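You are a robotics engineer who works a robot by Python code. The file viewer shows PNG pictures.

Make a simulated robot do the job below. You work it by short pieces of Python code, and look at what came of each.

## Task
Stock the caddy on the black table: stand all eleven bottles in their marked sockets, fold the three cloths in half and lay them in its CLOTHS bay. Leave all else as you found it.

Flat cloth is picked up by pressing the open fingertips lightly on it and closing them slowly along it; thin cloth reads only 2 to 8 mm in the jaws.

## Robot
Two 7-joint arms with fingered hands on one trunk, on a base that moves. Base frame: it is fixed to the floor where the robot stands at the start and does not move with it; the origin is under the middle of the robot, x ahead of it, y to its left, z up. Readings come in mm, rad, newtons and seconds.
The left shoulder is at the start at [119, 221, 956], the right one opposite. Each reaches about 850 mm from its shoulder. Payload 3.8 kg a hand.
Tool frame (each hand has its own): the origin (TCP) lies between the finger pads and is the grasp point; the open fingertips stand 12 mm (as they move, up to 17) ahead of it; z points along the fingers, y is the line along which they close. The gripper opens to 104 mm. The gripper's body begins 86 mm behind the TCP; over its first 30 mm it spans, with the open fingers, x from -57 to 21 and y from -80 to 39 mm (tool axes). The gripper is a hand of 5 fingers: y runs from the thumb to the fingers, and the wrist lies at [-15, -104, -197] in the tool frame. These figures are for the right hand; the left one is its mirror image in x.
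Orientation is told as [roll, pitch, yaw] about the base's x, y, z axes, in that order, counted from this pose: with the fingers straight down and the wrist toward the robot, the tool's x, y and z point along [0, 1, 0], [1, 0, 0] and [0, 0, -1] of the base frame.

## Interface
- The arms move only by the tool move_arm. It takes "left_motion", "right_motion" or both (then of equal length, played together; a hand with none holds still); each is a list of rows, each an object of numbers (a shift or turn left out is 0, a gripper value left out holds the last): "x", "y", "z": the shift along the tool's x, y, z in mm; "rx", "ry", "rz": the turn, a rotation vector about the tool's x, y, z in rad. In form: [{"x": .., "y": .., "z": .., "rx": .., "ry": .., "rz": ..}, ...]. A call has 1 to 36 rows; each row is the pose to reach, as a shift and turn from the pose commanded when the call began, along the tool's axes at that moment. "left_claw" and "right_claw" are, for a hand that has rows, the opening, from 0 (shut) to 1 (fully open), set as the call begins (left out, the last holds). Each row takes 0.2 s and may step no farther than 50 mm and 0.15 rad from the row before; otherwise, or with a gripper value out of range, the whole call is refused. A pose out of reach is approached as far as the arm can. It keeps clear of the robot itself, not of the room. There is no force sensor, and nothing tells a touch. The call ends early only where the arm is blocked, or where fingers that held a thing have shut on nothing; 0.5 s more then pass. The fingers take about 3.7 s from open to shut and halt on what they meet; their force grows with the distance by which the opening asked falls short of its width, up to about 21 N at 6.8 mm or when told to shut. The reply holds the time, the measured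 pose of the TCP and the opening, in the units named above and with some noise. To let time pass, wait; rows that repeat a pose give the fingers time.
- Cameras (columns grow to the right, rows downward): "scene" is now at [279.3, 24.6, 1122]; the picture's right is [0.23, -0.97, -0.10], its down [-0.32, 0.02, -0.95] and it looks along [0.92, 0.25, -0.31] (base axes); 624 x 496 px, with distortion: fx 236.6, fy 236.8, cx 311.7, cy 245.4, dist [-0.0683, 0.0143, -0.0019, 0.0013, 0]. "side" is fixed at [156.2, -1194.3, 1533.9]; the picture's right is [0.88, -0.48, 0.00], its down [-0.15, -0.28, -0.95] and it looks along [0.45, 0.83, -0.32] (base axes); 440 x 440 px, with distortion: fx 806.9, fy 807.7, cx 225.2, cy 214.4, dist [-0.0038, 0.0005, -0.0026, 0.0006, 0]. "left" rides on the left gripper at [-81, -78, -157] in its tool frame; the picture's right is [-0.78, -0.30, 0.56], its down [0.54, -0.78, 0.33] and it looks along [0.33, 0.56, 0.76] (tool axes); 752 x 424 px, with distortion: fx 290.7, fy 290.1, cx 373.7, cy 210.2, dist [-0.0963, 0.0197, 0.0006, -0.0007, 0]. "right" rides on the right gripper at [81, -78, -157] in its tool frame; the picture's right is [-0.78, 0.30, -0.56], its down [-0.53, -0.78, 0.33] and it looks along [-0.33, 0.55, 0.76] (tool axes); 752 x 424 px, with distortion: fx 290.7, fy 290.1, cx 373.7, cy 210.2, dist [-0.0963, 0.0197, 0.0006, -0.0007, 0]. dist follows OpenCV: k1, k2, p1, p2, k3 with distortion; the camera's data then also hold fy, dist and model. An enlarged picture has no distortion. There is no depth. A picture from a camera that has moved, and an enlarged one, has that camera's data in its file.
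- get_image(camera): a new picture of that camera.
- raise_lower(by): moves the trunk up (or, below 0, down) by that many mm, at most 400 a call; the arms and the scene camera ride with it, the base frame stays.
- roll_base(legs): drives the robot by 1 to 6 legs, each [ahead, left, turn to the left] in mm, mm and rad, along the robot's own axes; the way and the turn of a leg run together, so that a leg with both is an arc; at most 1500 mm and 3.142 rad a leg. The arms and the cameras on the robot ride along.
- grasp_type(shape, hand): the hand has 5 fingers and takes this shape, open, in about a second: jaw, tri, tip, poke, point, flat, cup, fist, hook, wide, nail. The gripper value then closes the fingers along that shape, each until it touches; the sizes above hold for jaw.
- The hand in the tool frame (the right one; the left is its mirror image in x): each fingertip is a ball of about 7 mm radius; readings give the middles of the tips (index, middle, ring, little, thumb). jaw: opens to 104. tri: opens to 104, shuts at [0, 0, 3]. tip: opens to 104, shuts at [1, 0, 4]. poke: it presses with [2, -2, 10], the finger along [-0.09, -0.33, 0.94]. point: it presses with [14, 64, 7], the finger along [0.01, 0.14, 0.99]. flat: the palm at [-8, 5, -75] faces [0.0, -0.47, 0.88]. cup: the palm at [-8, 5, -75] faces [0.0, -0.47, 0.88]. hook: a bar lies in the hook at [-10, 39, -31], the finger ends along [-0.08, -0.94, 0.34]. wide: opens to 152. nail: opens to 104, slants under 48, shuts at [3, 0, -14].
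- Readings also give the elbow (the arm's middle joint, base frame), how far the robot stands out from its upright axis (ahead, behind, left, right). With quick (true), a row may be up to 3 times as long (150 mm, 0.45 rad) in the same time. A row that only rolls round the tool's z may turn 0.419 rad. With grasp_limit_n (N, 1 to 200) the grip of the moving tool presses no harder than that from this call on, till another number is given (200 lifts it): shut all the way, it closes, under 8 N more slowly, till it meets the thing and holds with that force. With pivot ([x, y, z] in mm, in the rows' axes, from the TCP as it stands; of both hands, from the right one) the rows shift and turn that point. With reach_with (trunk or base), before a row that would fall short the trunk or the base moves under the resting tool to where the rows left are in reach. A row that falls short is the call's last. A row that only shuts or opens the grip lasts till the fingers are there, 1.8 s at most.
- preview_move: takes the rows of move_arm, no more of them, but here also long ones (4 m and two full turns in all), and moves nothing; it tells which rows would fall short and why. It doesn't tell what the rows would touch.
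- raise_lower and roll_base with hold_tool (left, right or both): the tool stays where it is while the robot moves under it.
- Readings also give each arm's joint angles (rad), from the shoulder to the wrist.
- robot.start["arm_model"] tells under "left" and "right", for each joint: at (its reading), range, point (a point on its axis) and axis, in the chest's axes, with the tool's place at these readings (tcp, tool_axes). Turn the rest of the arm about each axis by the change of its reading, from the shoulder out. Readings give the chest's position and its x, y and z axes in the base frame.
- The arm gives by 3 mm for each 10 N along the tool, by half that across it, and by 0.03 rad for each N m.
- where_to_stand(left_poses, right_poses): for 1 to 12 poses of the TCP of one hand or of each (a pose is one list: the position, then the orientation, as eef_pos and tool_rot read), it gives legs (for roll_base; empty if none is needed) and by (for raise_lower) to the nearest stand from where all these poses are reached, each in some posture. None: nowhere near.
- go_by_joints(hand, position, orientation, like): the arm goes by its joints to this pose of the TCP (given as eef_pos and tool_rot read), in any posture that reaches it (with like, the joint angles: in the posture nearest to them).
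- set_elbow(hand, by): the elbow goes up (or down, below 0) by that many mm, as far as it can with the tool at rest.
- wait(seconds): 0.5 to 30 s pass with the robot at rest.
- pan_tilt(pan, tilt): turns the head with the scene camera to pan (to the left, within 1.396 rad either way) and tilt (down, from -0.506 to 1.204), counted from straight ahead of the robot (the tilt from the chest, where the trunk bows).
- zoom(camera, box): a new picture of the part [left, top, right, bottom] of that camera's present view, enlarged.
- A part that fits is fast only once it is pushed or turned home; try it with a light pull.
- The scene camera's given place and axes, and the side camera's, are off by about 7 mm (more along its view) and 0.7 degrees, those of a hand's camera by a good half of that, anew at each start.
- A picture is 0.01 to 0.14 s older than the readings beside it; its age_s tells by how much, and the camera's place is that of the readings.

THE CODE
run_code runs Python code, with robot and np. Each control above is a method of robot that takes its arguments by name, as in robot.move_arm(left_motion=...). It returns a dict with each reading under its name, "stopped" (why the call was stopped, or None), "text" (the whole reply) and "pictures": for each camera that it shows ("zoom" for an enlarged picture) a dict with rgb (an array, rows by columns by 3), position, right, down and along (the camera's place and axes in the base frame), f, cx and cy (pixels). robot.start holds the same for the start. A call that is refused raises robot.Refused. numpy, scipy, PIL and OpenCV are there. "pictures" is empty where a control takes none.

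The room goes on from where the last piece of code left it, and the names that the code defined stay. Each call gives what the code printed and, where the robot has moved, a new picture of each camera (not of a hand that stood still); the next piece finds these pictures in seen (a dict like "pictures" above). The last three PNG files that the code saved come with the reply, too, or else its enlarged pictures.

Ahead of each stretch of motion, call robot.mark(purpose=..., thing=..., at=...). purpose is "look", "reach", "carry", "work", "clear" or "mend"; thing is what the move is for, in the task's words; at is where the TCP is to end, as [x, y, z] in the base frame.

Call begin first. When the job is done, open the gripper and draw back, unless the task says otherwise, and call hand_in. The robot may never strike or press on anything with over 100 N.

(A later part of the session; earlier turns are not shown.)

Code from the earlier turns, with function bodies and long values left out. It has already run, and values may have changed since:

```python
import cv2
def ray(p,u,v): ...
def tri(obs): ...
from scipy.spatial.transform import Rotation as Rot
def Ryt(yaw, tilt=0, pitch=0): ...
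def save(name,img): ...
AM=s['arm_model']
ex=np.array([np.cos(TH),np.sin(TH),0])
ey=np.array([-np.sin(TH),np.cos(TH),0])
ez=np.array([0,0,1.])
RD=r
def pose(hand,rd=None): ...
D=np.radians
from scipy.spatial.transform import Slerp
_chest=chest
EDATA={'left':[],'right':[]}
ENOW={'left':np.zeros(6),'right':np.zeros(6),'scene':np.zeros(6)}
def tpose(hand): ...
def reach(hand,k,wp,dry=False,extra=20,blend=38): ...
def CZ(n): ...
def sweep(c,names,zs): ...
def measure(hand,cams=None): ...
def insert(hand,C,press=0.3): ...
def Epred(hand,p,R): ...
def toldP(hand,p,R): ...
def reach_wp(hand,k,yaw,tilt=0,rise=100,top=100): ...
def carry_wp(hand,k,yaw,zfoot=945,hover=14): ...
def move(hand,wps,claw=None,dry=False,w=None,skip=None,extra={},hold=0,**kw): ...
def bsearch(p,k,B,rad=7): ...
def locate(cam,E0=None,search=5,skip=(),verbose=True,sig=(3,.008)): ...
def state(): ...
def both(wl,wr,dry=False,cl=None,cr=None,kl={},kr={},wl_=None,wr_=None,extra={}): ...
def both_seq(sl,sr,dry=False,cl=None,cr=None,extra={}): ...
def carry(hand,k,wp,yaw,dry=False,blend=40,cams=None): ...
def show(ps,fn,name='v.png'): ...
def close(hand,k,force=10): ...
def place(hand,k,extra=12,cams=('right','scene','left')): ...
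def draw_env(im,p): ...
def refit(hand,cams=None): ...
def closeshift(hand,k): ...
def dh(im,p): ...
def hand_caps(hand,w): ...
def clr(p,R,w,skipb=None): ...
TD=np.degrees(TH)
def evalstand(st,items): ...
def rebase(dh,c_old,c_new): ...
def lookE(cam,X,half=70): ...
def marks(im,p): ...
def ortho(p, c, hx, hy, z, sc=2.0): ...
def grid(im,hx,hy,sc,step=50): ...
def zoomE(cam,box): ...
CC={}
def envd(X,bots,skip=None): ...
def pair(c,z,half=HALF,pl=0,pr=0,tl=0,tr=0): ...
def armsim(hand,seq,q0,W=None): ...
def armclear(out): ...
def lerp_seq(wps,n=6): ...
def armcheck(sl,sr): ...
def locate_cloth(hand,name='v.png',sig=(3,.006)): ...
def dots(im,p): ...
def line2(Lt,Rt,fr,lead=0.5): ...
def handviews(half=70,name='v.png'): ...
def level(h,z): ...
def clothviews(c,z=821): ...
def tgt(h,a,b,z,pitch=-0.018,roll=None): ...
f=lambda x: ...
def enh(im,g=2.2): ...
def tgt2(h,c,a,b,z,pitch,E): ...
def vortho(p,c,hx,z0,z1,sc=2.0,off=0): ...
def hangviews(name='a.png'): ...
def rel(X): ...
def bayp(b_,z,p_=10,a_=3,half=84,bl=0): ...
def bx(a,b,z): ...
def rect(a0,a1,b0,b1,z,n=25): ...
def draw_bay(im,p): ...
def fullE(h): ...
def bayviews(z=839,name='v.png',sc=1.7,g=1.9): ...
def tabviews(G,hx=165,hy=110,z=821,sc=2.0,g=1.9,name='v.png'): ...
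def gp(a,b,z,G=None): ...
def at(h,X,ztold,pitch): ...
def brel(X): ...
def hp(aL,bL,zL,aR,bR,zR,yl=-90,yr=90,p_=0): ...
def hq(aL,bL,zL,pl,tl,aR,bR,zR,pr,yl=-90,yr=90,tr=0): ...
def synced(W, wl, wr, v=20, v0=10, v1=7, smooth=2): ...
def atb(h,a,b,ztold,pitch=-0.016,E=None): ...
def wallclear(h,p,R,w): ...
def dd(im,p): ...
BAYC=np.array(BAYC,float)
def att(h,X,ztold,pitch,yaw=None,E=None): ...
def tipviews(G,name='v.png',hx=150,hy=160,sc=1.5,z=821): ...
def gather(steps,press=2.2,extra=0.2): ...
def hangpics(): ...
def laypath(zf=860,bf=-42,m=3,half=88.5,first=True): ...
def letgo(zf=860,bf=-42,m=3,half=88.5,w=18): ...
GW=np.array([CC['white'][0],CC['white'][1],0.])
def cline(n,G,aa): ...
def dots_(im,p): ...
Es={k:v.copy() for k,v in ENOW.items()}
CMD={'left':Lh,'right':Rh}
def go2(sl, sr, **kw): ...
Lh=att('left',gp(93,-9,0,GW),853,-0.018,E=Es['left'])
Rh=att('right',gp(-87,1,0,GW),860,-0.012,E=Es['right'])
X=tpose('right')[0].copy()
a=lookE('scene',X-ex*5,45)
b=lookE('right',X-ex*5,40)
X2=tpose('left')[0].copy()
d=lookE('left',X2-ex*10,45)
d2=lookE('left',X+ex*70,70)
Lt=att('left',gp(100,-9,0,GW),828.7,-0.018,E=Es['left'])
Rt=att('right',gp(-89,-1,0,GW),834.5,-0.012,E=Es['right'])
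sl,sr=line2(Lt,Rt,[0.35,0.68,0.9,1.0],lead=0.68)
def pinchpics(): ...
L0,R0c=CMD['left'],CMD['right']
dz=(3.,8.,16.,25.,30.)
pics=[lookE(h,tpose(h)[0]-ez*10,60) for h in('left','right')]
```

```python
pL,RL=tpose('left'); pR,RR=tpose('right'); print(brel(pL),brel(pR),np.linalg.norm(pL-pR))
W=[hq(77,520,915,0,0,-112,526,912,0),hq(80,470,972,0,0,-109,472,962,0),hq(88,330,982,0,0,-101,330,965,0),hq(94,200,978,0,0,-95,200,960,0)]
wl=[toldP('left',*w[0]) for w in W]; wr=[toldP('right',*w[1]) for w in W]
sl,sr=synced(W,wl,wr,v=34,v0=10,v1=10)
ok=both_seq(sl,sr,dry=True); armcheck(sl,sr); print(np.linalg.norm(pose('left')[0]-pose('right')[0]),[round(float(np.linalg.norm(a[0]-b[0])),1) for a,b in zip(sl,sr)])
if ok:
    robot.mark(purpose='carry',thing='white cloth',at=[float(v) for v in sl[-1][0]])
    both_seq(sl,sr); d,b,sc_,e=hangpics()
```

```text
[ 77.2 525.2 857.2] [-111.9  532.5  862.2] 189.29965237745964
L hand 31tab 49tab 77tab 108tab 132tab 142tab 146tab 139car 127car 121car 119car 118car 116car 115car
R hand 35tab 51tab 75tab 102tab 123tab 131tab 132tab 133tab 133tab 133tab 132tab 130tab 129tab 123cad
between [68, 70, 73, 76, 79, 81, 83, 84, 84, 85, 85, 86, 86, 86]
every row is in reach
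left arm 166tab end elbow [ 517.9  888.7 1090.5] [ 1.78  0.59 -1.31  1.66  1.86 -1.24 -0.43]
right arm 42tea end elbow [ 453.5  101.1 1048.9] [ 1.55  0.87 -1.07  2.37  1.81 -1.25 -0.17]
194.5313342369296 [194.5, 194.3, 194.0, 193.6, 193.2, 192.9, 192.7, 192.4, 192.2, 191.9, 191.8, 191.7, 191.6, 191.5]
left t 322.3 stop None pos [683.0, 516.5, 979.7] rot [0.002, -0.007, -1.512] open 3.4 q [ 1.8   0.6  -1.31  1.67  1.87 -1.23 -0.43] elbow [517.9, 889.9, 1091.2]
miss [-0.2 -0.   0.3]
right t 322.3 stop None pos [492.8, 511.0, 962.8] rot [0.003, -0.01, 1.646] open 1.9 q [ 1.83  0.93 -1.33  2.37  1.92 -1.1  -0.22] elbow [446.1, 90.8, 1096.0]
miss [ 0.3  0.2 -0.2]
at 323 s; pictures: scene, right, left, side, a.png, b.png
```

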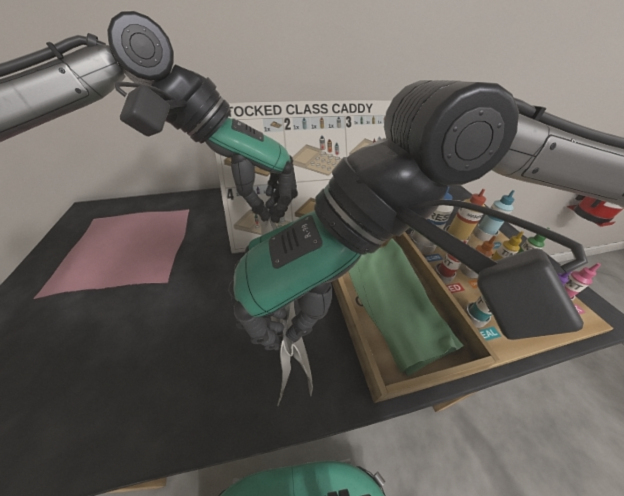

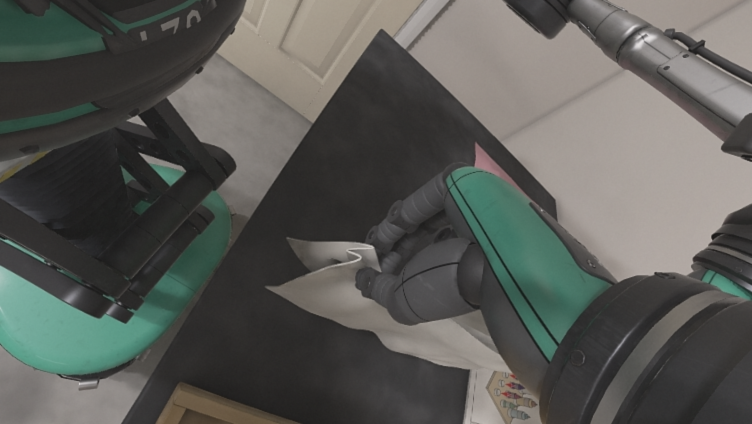

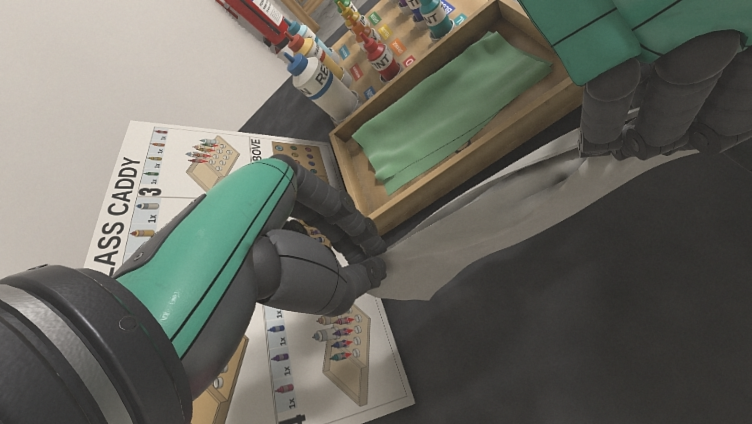

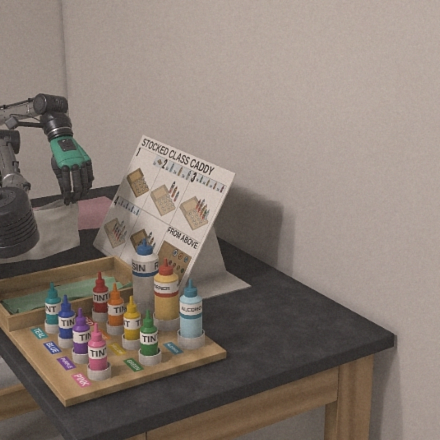

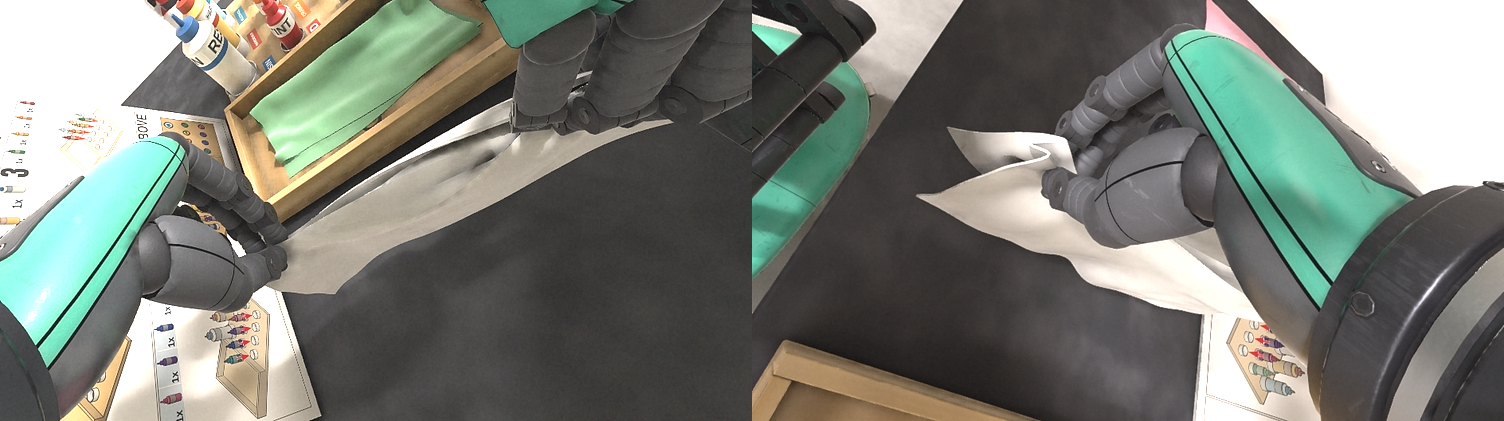

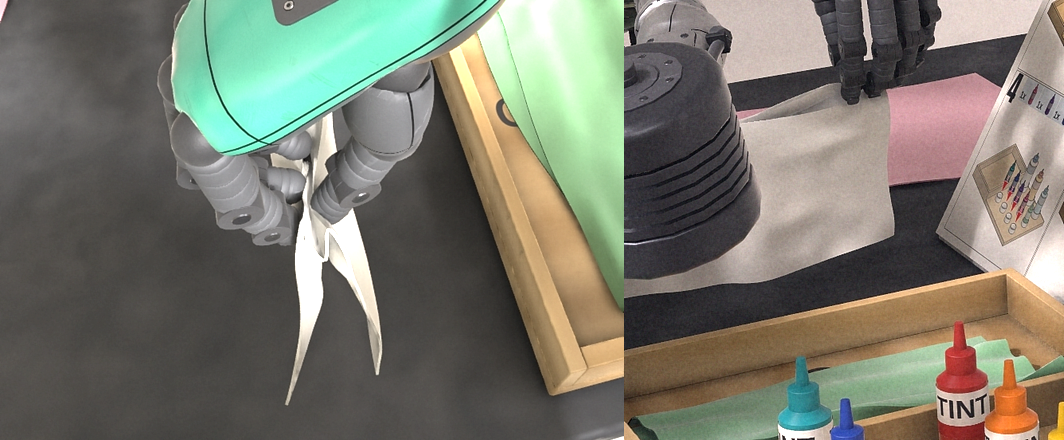

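```python
M=(tpose('left')[0]+tpose('right')[0])/2
print(rel(tpose('left')[0]),rel(tpose('right')[0]))
for nm,obs in dict(nearR=[(b,916-752,196),(sc_,378,375)],nearL=[(b,946-752,128),(sc_,287,405)]).items():
    X,r=tri(obs); print(nm,rel(X),r)
o,dd_=ray(e,894-624,235)
for off in (-15,0,15):
    t=((M+ey*off-o)@ey)/(dd_@ey); print('farR',rel(o+dd_*t))
o,dd_=ray(d,334,294)
for z in (860,875,890): print('farL',rel(o+dd_*(z-o[2])/dd_[2]))
```

```text
[ 94.  -0. 978.] [-94.   0. 960.]
nearR [-133.  -19.  861.] [0.4, 0.4]
nearL [-140.   23.  877.] [0.0, 0.0]
farR [109. -15. 870.]
farR [115.   0. 864.]
farR [121.  15. 858.]
farL [113.   9. 860.]
farL [107.  13. 875.]
farL [101.  17. 890.]
at 323 s; pictures: none, as the robot has not moved
```

```python
m,hf=2,94
W=[hq(m+hf-1,120,972,3,1,m-hf-1,120,957,-3),hq(m+hf,75,959,5,3,m-hf,76,945,-5),hq(m+hf,38,940,7,5,m-hf,42,926,-7),hq(m+hf,-5,902,9,7,m-hf,5,894,-8),hq(m+hf,-44,868,10,8,m-hf,-30,866,-8)]
wl=[toldP('left',*w[0]) for w in W]; wr=[toldP('right',*w[1]) for w in W]
sl,sr=synced(W,wl,wr,v=26,v0=10,v1=6)
ok=both_seq(sl,sr,dry=True); armcheck(sl,sr); print([round(float(np.linalg.norm(a[0]-b[0])),1) for a,b in zip(sl,sr)])
if ok:
    robot.mark(purpose='carry',thing='white cloth',at=[float(v) for v in sl[-1][0]])
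    both_seq(sl,sr); ps=bayviews(z=845,g=1.5)
```

```text
L hand 116car 116cad 103cad 93cad 85cad 76cad 70cad 60cad 44cad 30cad 19cad 16cad
R hand 117cad 101cad 88cad 79cad 71cad 63cad 58cad 57cad 51cad 36cad 22cad 17cad
between [85, 83, 81, 78, 74, 70, 67, 62, 55, 50, 46, 44]
every row is in reach
left arm 136cad end elbow [ 546.5  710.8 1042.5] [ 1.65 -0.03 -1.49  1.2   1.56 -0.77 -0.4 ]
right arm 103tea end elbow [ 262.9   17.2 1083.4] [ 1.63  1.62 -1.42  2.33  2.   -1.26 -1.02]
[190.7, 189.8, 188.9, 188.1, 187.6, 187.2, 186.9, 186.6, 186.3, 186.1, 185.9, 185.8]
left t 326.0 stop None pos [701.6, 274.8, 868.8] rot [0.132, -0.176, -1.521] open 3.4 q [ 1.64 -0.03 -1.49  1.19  1.56 -0.77 -0.39] elbow [546.0, 710.9, 1042.8]
miss [ 0.6  0.7 -0.7]
right t 326.0 stop None pos [514.3, 280.8, 868.2] rot [-0.011, 0.122, 1.634] open 1.9 q [ 1.58  1.63 -1.39  2.33  2.   -1.24 -1.03] elbow [259.0, 17.1, 1086.0]
miss [-1.1 -0.  -1.4]
at 326 s; pictures: scene, right, left, side, v.png
```

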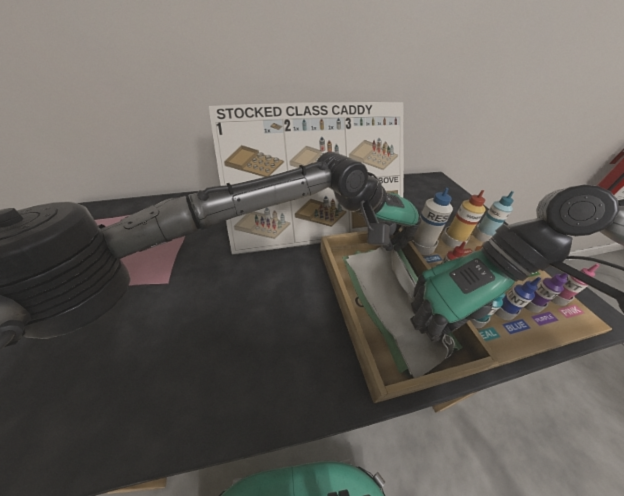

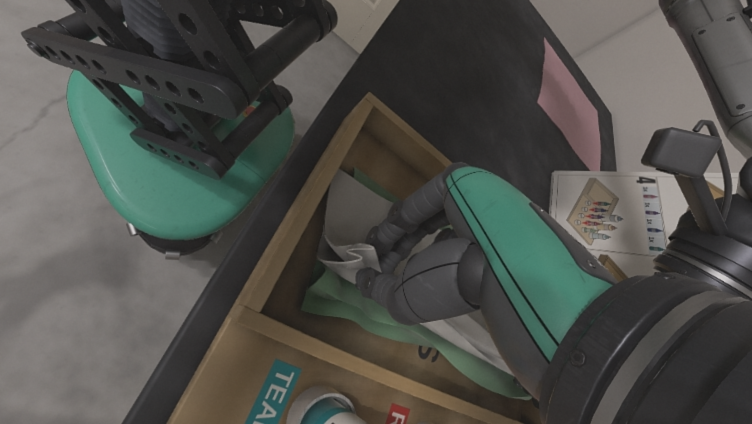

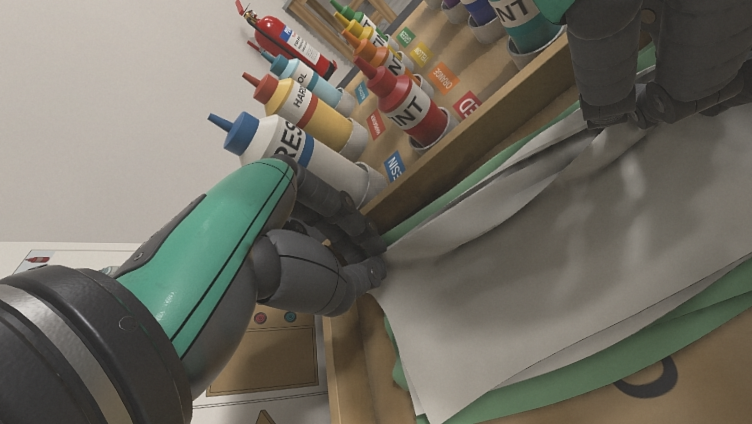

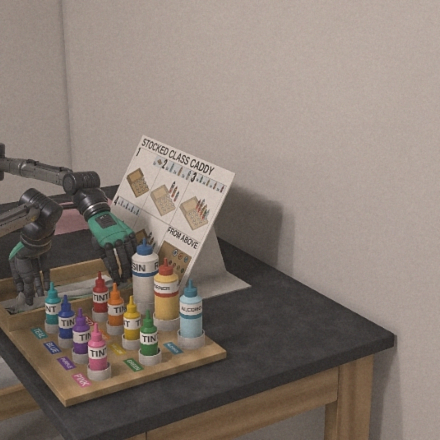

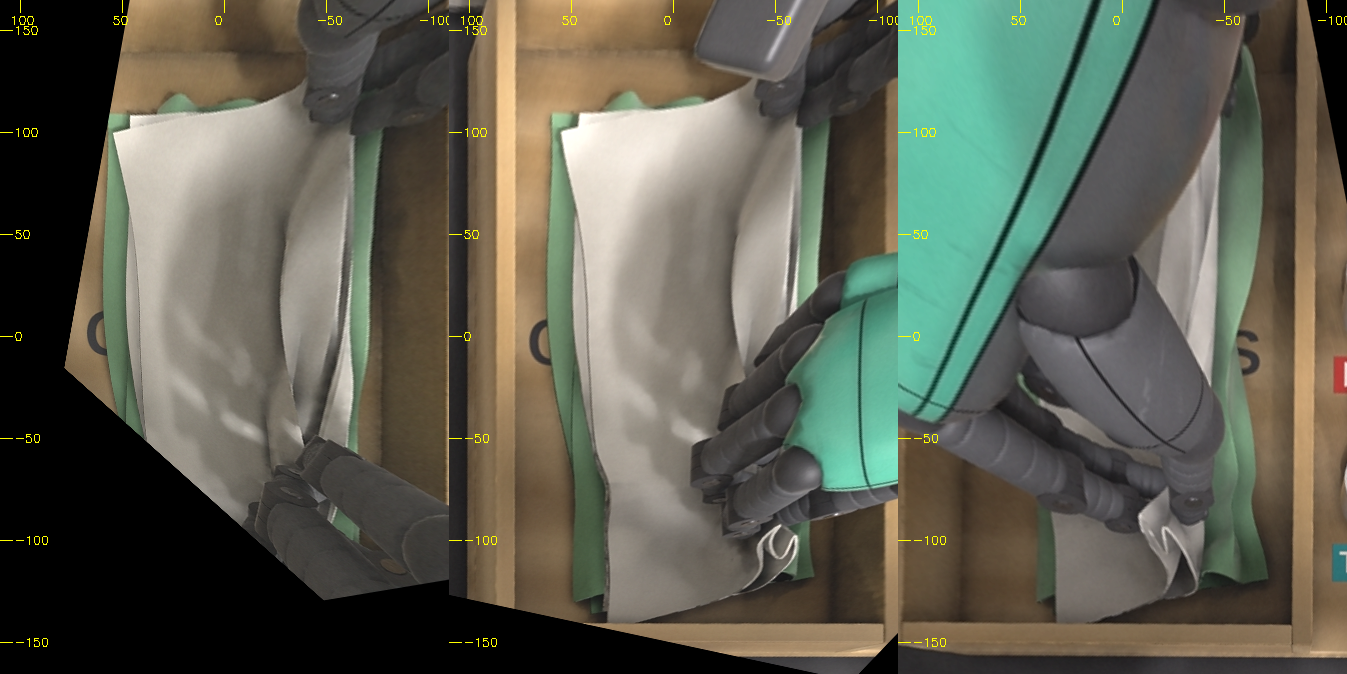

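```python
sl=[];sr=[]
for bl,zl,br,zr,k in [(-44,868,-30,866,0),(-44,868,-31,866,0),(-47,871,-39,867,0.2),(-52,879,-50,872,0.6),(-55,893,-58,884,1),(-52,910,-58,902,1),(-42,926,-46,922,1)]:
    Lp,Rp=hq(m+hf,bl,zl,10+5*k,8,m-hf,br,zr,-8-5*k); sl.append(toldP('left',*Lp)); sr.append(toldP('right',*Rp))
ok=both_seq(sl,sr,dry=True,cl=19/104,cr=19/104)
if ok:
    robot.mark(purpose='clear',thing='white cloth',at=[float(v) for v in sl[-1][0]])
    both_seq(sl,sr,cl=20/104,cr=20/104); ps=bayviews(z=846,g=1.5); handviews(90,'a.png')
```

```text
L hand 14cad 14cad 12cad 11cad 13res 14res 23res
R hand 14cad 15cad 15cad 10cad 9cad 20cad 40cad
between [44, 44, 48, 54, 59, 60, 56]
every row is in reach
left t 327.9 stop None pos [701.4, 276.5, 927.7] rot [0.141, -0.263, -1.541] open 19.5 q [ 1.69  0.03 -1.42  1.26  1.61 -0.78 -0.4 ] elbow [549.1, 727.0, 1059.1]
miss [0.5 0.4 0.2]
right t 327.9 stop None pos [516.7, 265.1, 925.6] rot [-0.003, 0.216, 1.641] open 20.1 q [ 1.66  1.59 -1.25  2.31  2.05 -1.45 -0.93] elbow [269.8, 18.0, 1089.9]
miss [-0.   0.3 -0. ]
at 328 s; pictures: scene, right, left, side, v.png, a.png
```

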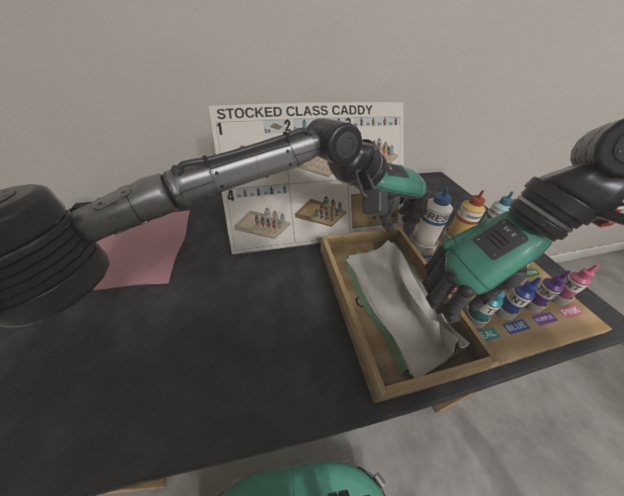

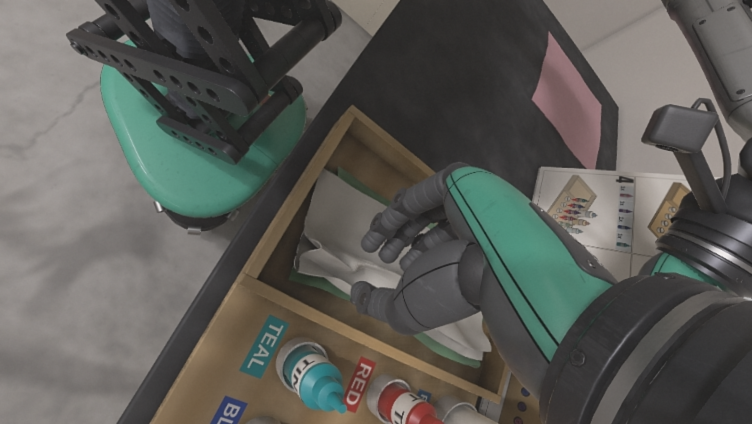

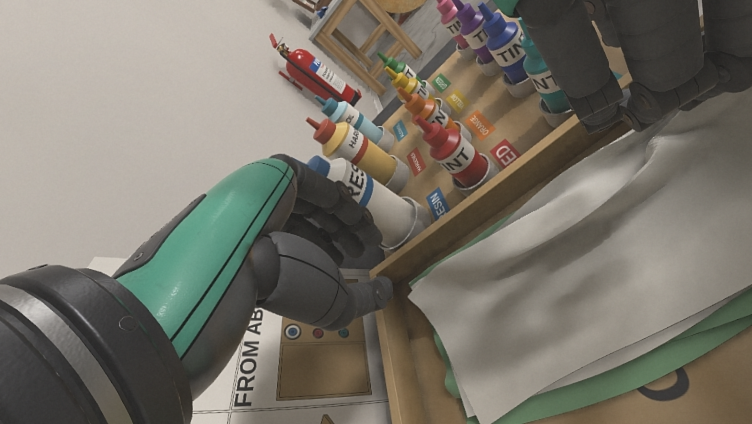

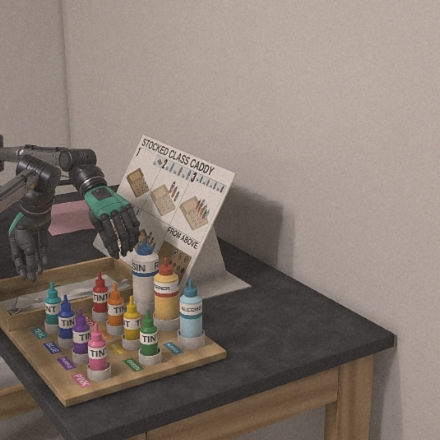

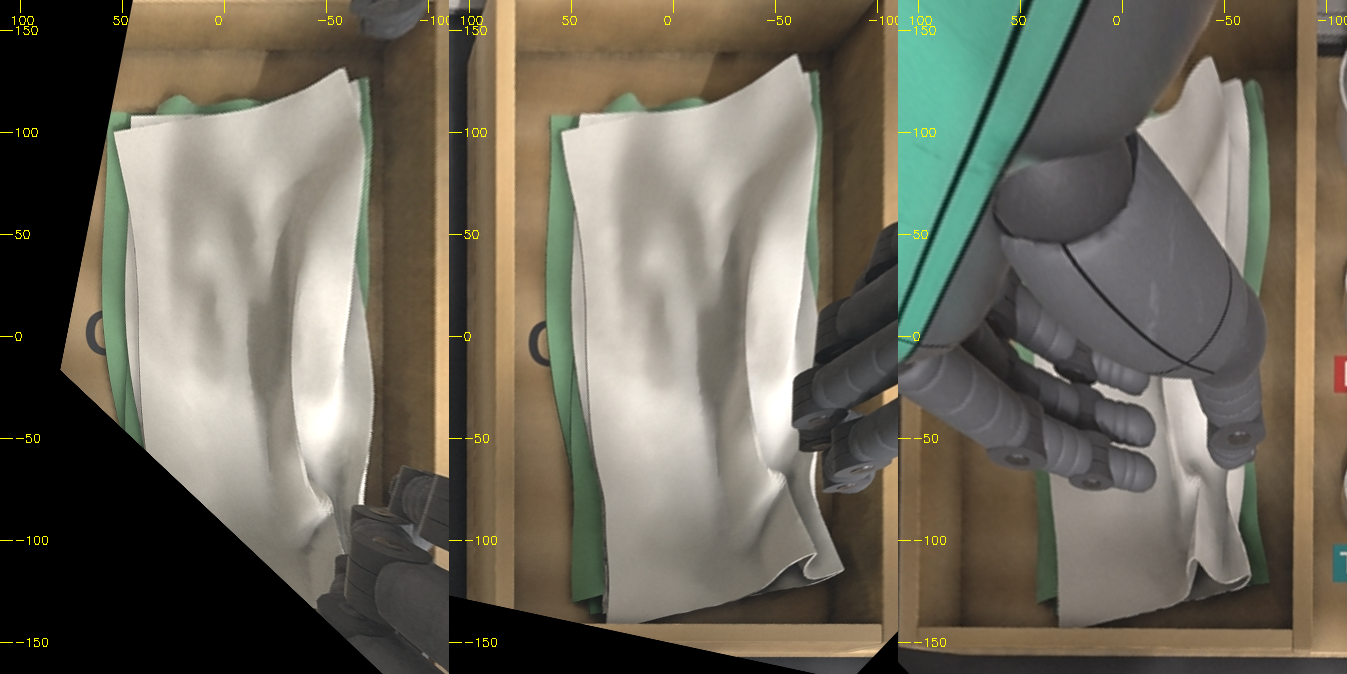

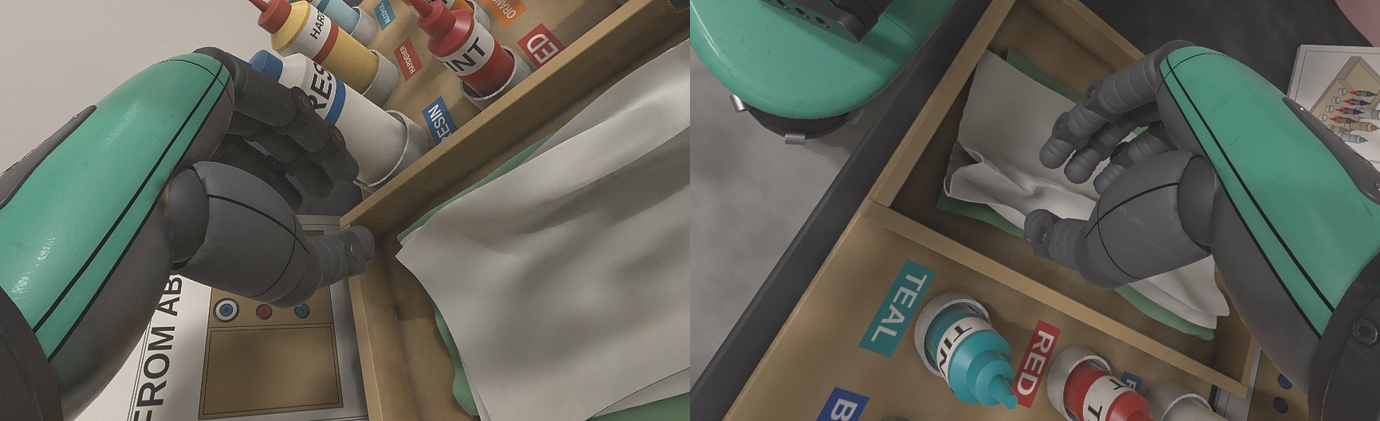

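```python
P=[(70,-22,908,-96,-26,908,0.8),(48,-4,888,-96,-14,890,0.5),(40,-4,873,-96,-16,874,0.4),(40,-18,868,-96,-28,869,0.5),(40,-32,863,-96,-40,864,0.7),(40,-41,857,-96,-46,859,0.8),(40,-42,854,-96,-47,856,0.8),(40,-42,854,-96,-47,856,0.8),(41,-41,868,-96,-46,869,0.8),(46,-32,895,-96,-36,895,0.7)]
sl=[];sr=[]
for aL,bl,zl,aR,br,zr,k in P:
    Lp,Rp=hq(aL,bl,zl,12*k,0,aR,br,zr,-10*k); sl.append(toldP('left',*Lp)); sr.append(toldP('right',*Rp))
sl[0]=(sl[0][0],Slerp([0,1],Rot.from_matrix([pose('left')[1],sl[1][1]]))(0.5).as_matrix())
ok=both_seq(sl,sr,dry=True,cl=10/104,cr=10/104); armcheck(sl,sr)
```

```text
L hand 36res 38cad 23cad 18cad 12cad 6cad 3cad 3cad 10cad 29cad
R hand 48cad 39cad 24cad 19cad 14cad 8cad 5cad 5cad 12cad 25cad
between [54, 57, 58, 57, 56, 53, 53, 53, 54, 55]
every row is in reach
left arm 122cad end elbow [ 548.9  727.  1056.3] [ 1.69  0.03 -1.47  1.34  1.62 -0.86 -0.24]
right arm 91tea end elbow [ 253.4   17.5 1089.9] [ 1.61  1.65 -1.32  2.32  2.08 -1.32 -1.04]
at 328 s; pictures: scene, side
```

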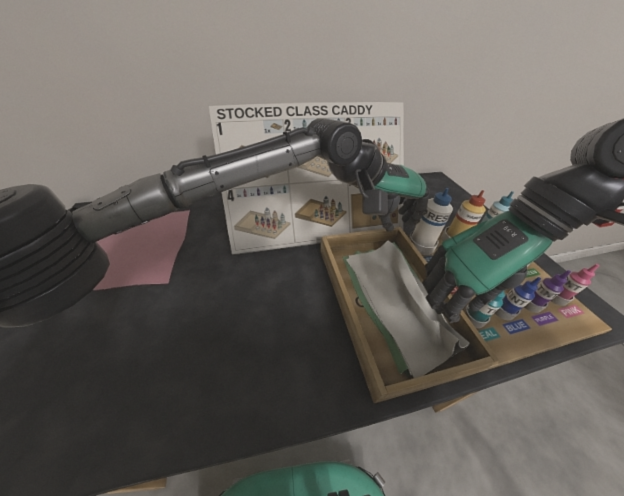

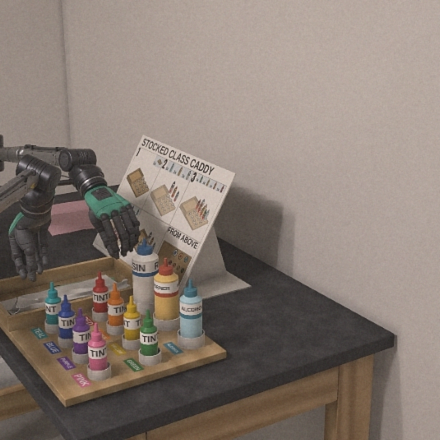

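```python
print([ (wallclear('left',*hq(aL,bl,zl,12*k,0,aR,br,zr,-10*k)[0],13),wallclear('right',*hq(aL,bl,zl,12*k,0,aR,br,zr,-10*k)[1],13)) for aL,bl,zl,aR,br,zr,k in P])
robot.mark(purpose='work',thing='white cloth',at=[float(v) for v in sl[6][0]])
both_seq(sl,sr,cl=14/104,cr=14/104); ps=bayviews(z=846,g=1.5); handviews(90,'a.png')
```

```text
[(55.2, 48.6), (59.7, 39.7), (50.5, 36.1), (37.8, 33.5), (24.4, 21.2), (14.3, 15.0), (12.1, 13.2), (12.1, 13.2), (19.0, 16.3), (39.3, 35.5)]
left t 330.4 stop None pos [649.8, 282.3, 896.8] rot [0.0, -0.154, -1.505] open 12.4 q [ 1.69  0.03 -1.48  1.35  1.62 -0.85 -0.23] elbow [549.0, 727.9, 1058.0]
miss [-0.6 -0.6  0.3]
right t 330.4 stop None pos [511.5, 274.8, 899.1] rot [-0.011, 0.114, 1.641] open 13.6 q [ 1.58  1.65 -1.29  2.32  2.08 -1.32 -1.03] elbow [253.0, 17.1, 1090.9]
miss [-0.4  0.3  0.5]
at 330 s; pictures: scene, right, left, side, v.png, a.png
```

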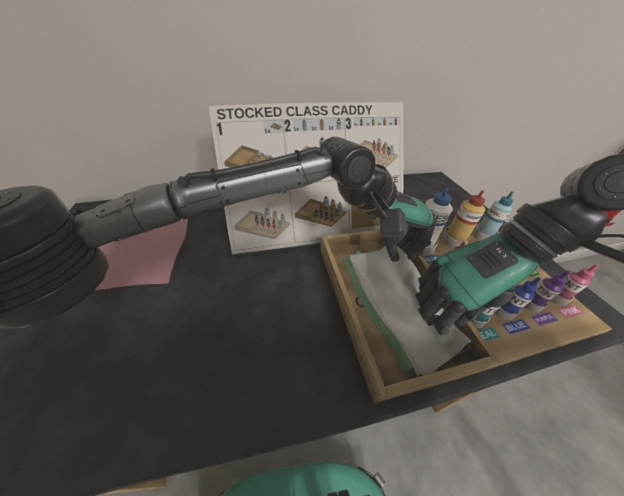

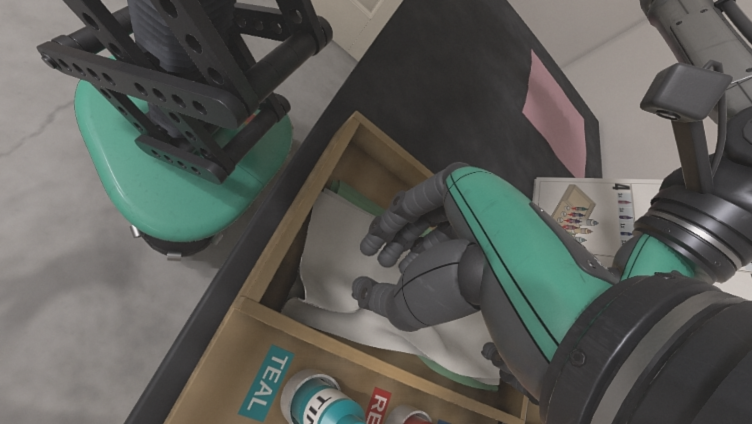

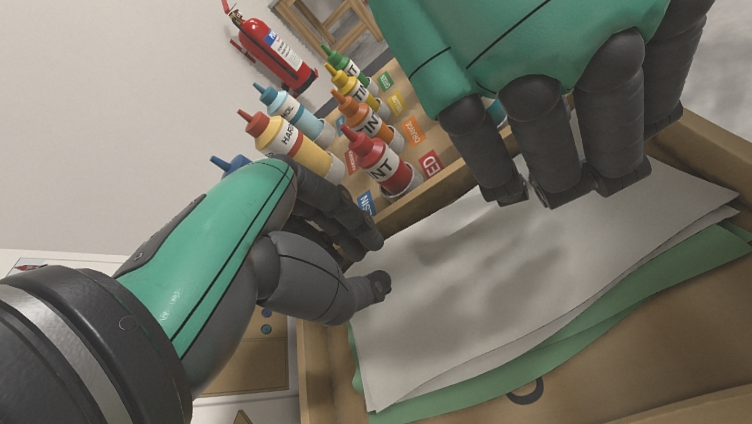

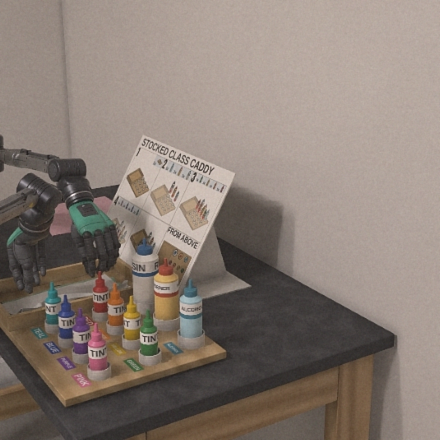

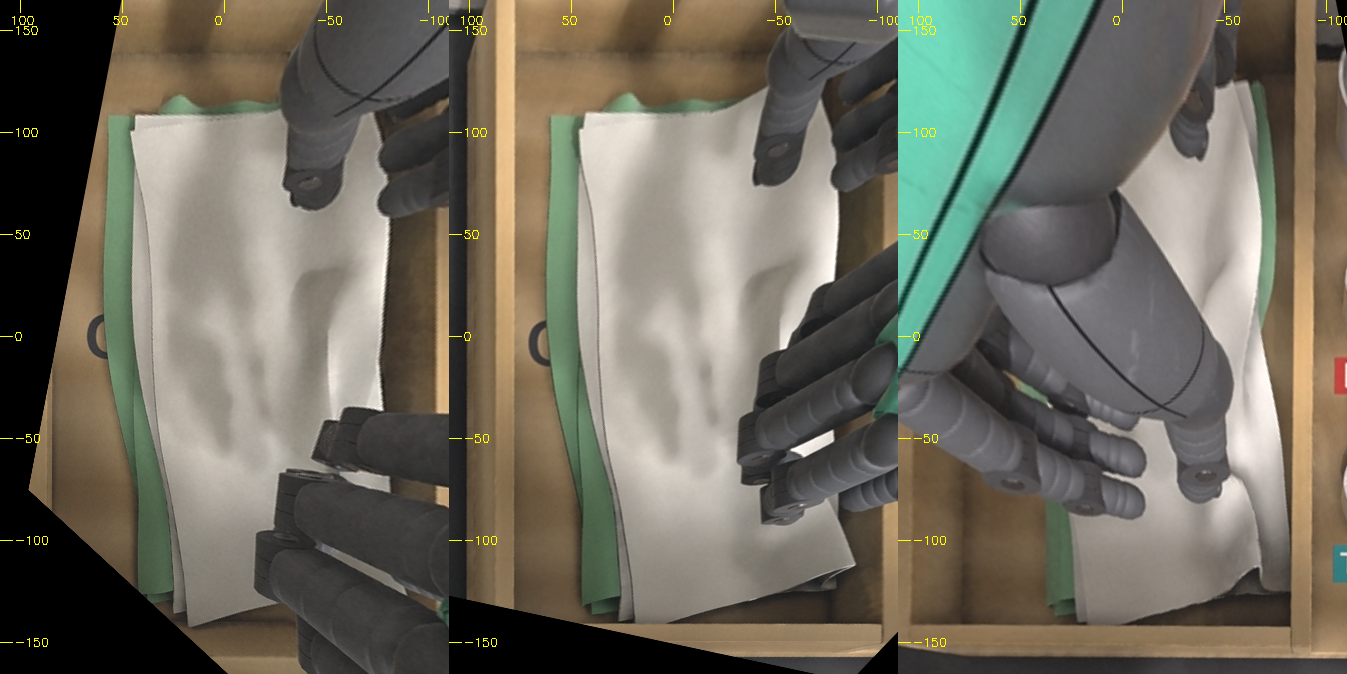

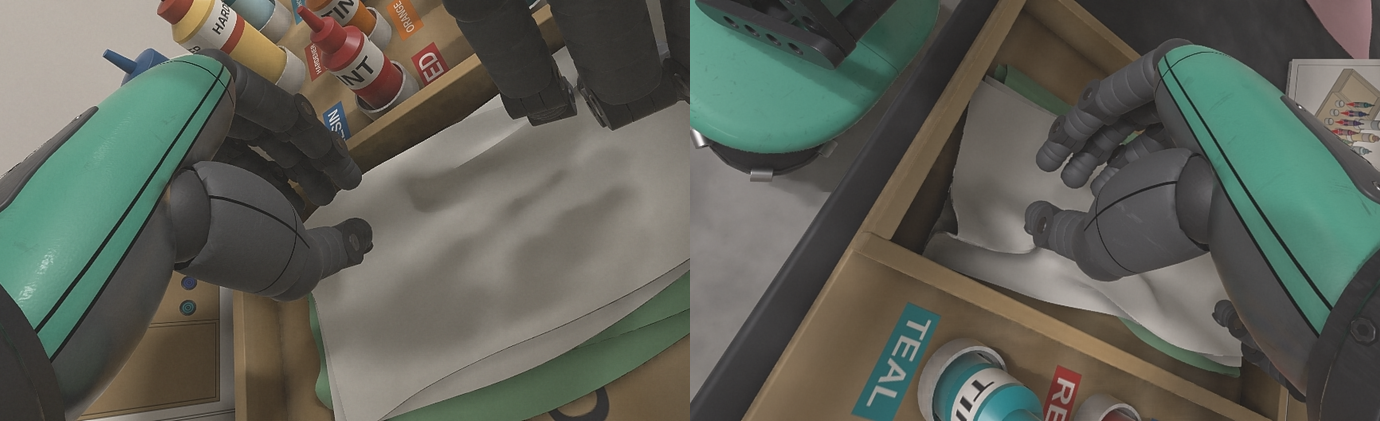

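```python
GP=np.array([CC['pink'][0],CC['pink'][1],0.]); print(cline('pink',GP,(-105,-88,-40,0,40,88,105)))
print({k:RD[k] for k in RD if k not in('text','pictures') and not k.startswith(('left','right'))})
pr_=lookE('right',GP+ez*822,200); pc=lookE('scene',GP+ez*822,190); e=lookE('side',GP+ez*822,190)
save('v.png',np.hstack([grid(enh(ortho(p,GP,160,160,821,1.5),2.2),160,160,1.5) for p in (pc,pr_,e)]))
```

```text
([(-105, 128.7, -118.5), (-88, 128.1, -119.4), (-40, 127.7, -123.6), (0, 126.7, -129.0), (40, 122.5, -128.0), (88, 122.3, -124.7), (105, 123.7, -120.7)], (129.2, -125.1))
{'stopped': None, 'time_s': 330.4, 'trunk travel left (down, up)': [-168.0, 289.0], 'robot x, y, heading': [181.1, 534.9, -0.017], 'stands out': [540.0, 360.0, 340.0, 580.0], 'chest position': [215.4, 532.5, 1091.9], 'chest axes': [[0.9764, -0.0152, -0.2156], [0.0155, 0.9999, -0.0001], [0.2156, -0.0033, 0.9765]], 'head pan, tilt': [-0.152, 0.55]}
at 330 s; pictures: v.png
```

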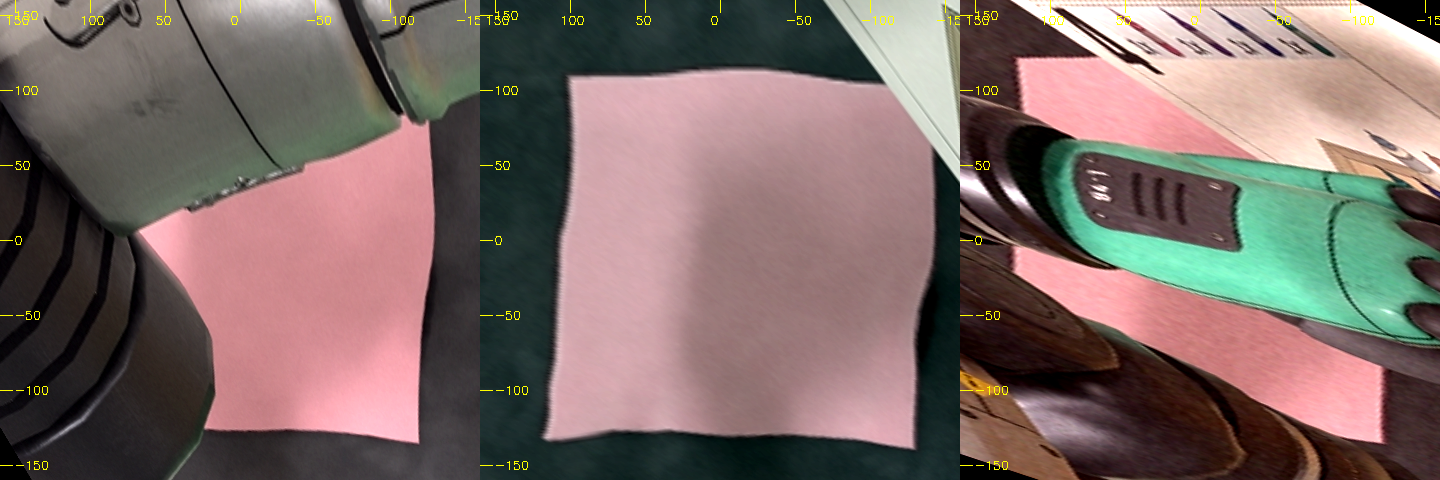

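```python
import inspect
a=robot.get_image(camera='scene')['pictures']['scene']; b=robot.get_image(camera='side')['pictures']['side']
from PIL import Image
save('a.png',np.array(Image.fromarray(a['rgb']).resize((1248,992),Image.LANCZOS)))
save('b.png',np.array(Image.fromarray(b['rgb']).resize((880,880),Image.LANCZOS)))
print(GP, CC, BAYC, ENOW)
for h in EDATA:
    for d in EDATA[h][-10:]: print(h,f(d['pose'][0]),np.round(d['E'][:3],1),np.round(d['E'][3:],3))
```

```text
[828.329 859.741   0.   ] {'green': array([565.686, 562.235, 820.5  ]), 'white': array([547.036, 841.681, 820.5  ]), 'pink': array([828.329, 859.741, 820.5  ])} [603.498 310.472   0.   ] {'left': array([ 1.037, -1.514, -1.545,  0.005, -0.004, -0.004]), 'right': array([-1.845, -6.053, -3.576, -0.012,  0.006, -0.007]), 'scene': array([0., 0., 0., 0., 0., 0.]), 'side': array([0., 0., 0., 0., 0., 0.])}
left [ 627.5  692.8 1060. ] [ 2.   0.7 -0.4] [ 0.002 -0.002 -0.003]
left [568.1 354.6 923.6] [ 2.4 -0.2 -0.8] [ 0.003  0.002 -0.   ]
left [ 645.5  663.3 1060.4] [ 1.   0.7 -0.3] [ 0.005 -0.003 -0.002]
left [644.1 662.6 987.2] [ 1.   0.8 -0.2] [ 0.005 -0.002 -0.   ]
left [ 665.7  741.3 1074.8] [ 0.6  0.9 -0.8] [ 0.005 -0.001 -0.004]
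left [ 665.4  743.2 1074.6] [ 0.2  0.6 -0.7] [ 0.004 -0.001 -0.004]
left [648.7 567.5 858.4] [ 1.6 -1.1 -2.1] [ 0.005 -0.004  0.   ]
left [686.9 327.5 898.4] [ 0.9 -1.7 -1.6] [ 0.005 -0.004 -0.004]
left [640.4 844.9 854.3] [ 1.8  0.1 -1.7] [0.012 0.002 0.003]
right [696.4  30.4 876.3] [-4.9 -7.3 -4.9] [-0.011  0.011 -0.007]
right [580.8 463.2 922.5] [ 0.9 -4.3 -1.8] [-0.014  0.004 -0.012]
right [659.2 107.7 876.6] [-3.8 -7.2 -3.8] [-0.011  0.01  -0.008]
right [783.7 439.4 924.4] [ 0.7 -7.  -3.2] [-0.014  0.009 -0.012]
right [646.6 456.5 923.4] [ 3.2 -4.8 -1.4] [-0.014  0.007 -0.011]
right [ 639.1  452.9 1049.3] [ 1.1 -5.2 -2.2] [-0.012  0.006 -0.011]
right [711.9 520.  875.7] [ 0.8 -5.9 -2.5] [-0.014  0.009 -0.011]
right [540.4 111.8 925.3] [-6.8 -4.3 -5.4] [-0.011 -0.002  0.001]
right [481.7 562.2 859.9] [ 5.3 -7.  -2.8] [-0.013 -0.01  -0.005]
right [459.8 846.3 855.5] [ 7.1 -6.7 -3.5] [-0.014 -0.001 -0.005]
at 330 s; pictures: a.png, b.png
```

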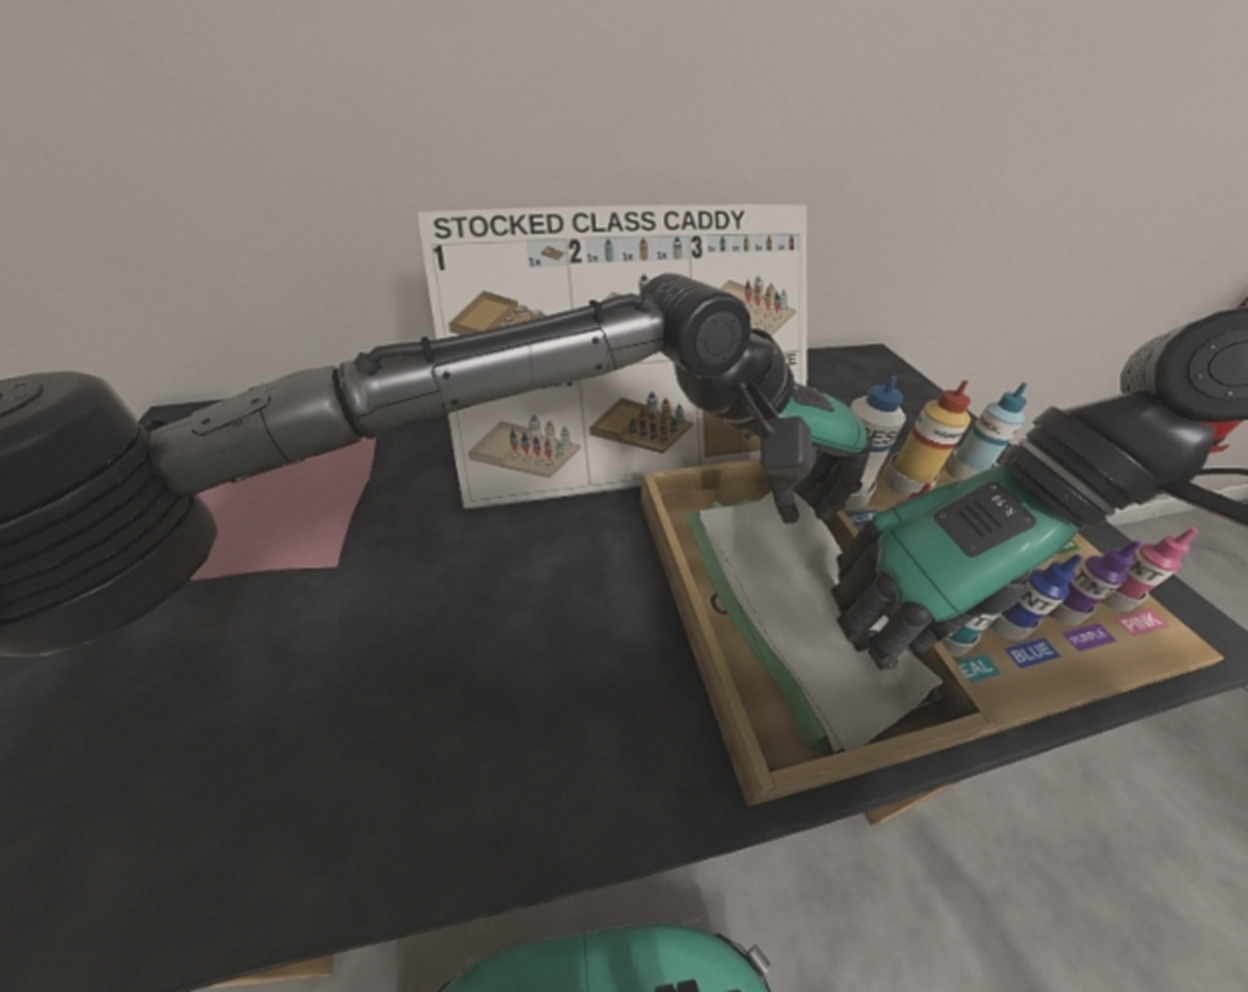

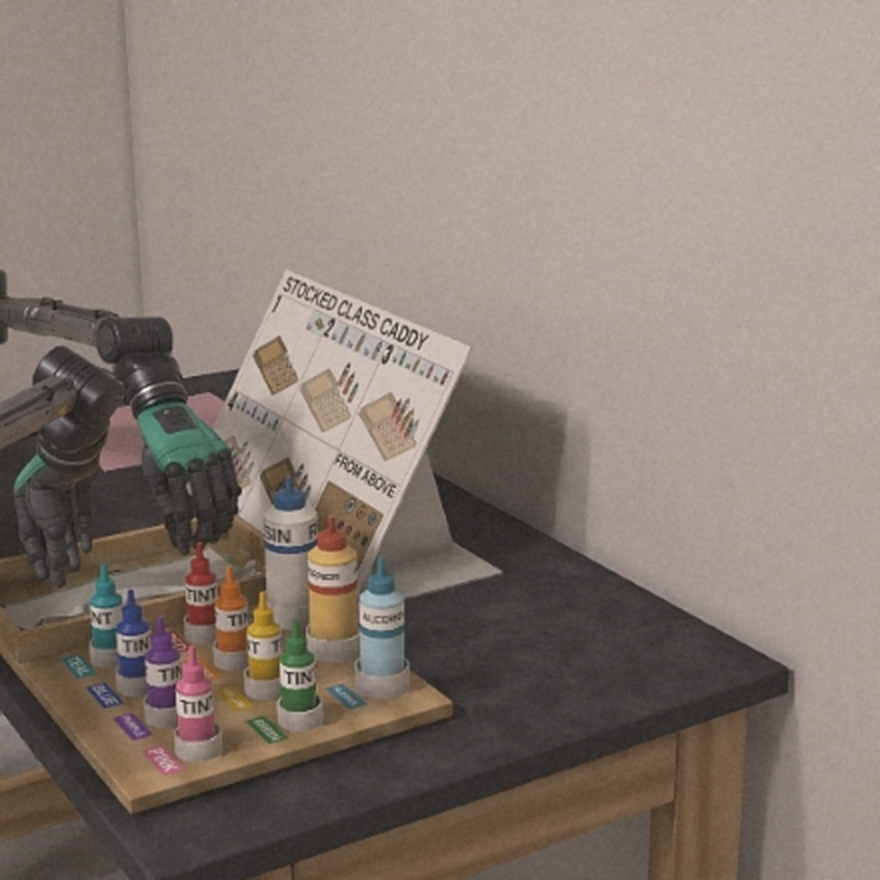

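```python
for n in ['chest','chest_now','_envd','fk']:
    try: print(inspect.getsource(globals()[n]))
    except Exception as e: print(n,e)
qL=np.array(RD['left_joint angles']); qR=np.array(RD['right_joint angles'])
print(np.array(AM['left']['range']).T, np.array(AM['right']['range']).T)
RL=Ryt(D(TD-90)); RR=Ryt(D(TD+90))
items=[('pinch',((gp(93,-1,833,GP),RL),(gp(-87,4,835,GP),RR))),
       ('lift',((gp(93,-1,975,GP),RL),(gp(-87,4,975,GP),RR))),
       ('over',hq(93,120,972,0,4,-87,120,972,0)),
       ('lay',hq(93,-35,872,10,7,-87,-35,872,-10))]
for st in [(262,670,0),(262,620,0),(270,580,0),(262,640,-0.1),(181,535,-0.017)]:
    print(st); evalstand(st,items)
```

```text
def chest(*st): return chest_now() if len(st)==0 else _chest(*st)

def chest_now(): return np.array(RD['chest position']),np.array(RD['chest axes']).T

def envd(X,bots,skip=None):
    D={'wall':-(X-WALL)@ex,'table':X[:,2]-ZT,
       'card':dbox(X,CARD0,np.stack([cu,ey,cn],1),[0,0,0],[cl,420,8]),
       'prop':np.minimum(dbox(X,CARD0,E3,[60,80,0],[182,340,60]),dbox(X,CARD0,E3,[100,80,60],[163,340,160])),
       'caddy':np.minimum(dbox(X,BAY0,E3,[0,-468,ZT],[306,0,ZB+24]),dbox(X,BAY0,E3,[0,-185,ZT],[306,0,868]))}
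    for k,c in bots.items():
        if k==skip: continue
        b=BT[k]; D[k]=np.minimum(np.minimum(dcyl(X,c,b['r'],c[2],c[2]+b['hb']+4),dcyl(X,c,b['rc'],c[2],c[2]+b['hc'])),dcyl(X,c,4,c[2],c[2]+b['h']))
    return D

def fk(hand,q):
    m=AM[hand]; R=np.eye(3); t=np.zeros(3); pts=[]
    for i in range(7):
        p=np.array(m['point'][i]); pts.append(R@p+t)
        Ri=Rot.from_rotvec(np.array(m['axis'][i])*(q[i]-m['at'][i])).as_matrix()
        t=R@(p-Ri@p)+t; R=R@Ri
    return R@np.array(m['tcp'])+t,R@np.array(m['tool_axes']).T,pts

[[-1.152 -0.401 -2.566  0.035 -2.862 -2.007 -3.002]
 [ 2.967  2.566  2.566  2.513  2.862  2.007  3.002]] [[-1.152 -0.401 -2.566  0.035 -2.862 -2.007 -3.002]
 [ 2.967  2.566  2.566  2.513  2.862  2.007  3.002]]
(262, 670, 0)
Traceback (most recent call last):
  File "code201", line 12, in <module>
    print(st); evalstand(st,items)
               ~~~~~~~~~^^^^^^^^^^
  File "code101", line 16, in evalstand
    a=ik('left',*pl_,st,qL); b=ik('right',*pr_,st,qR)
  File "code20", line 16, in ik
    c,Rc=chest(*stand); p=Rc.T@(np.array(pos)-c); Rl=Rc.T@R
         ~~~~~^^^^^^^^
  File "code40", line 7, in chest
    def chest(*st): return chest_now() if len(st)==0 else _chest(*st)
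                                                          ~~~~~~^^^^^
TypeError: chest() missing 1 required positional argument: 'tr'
at 330 s; pictures: none, as the robot has not moved
```

```python
for tr in (0,-20,20,-50):
    print(tr,_chest(181.1,534.9,-0.017,tr))
```

```text
0 (array([264.648, 533.48 , 971.317]), array([[ 0.922,  0.017,  0.388],
       [-0.016,  1.   , -0.007],
       [-0.388,  0.   ,  0.922]]))
-20 (array([272.963, 533.338, 947.543]), array([[ 0.909,  0.017,  0.416],
       [-0.015,  1.   , -0.007],
       [-0.416,  0.   ,  0.909]]))
20 (array([256.222, 533.623, 994.823]), array([[ 0.933,  0.017,  0.359],
       [-0.016,  1.   , -0.006],
       [-0.359,  0.   ,  0.933]]))
-50 (array([285.215, 533.13 , 911.386]), array([[ 0.889,  0.017,  0.458],
       [-0.015,  1.   , -0.008],
       [-0.458,  0.   ,  0.889]]))
at 330 s; pictures: none, as the robot has not moved
```

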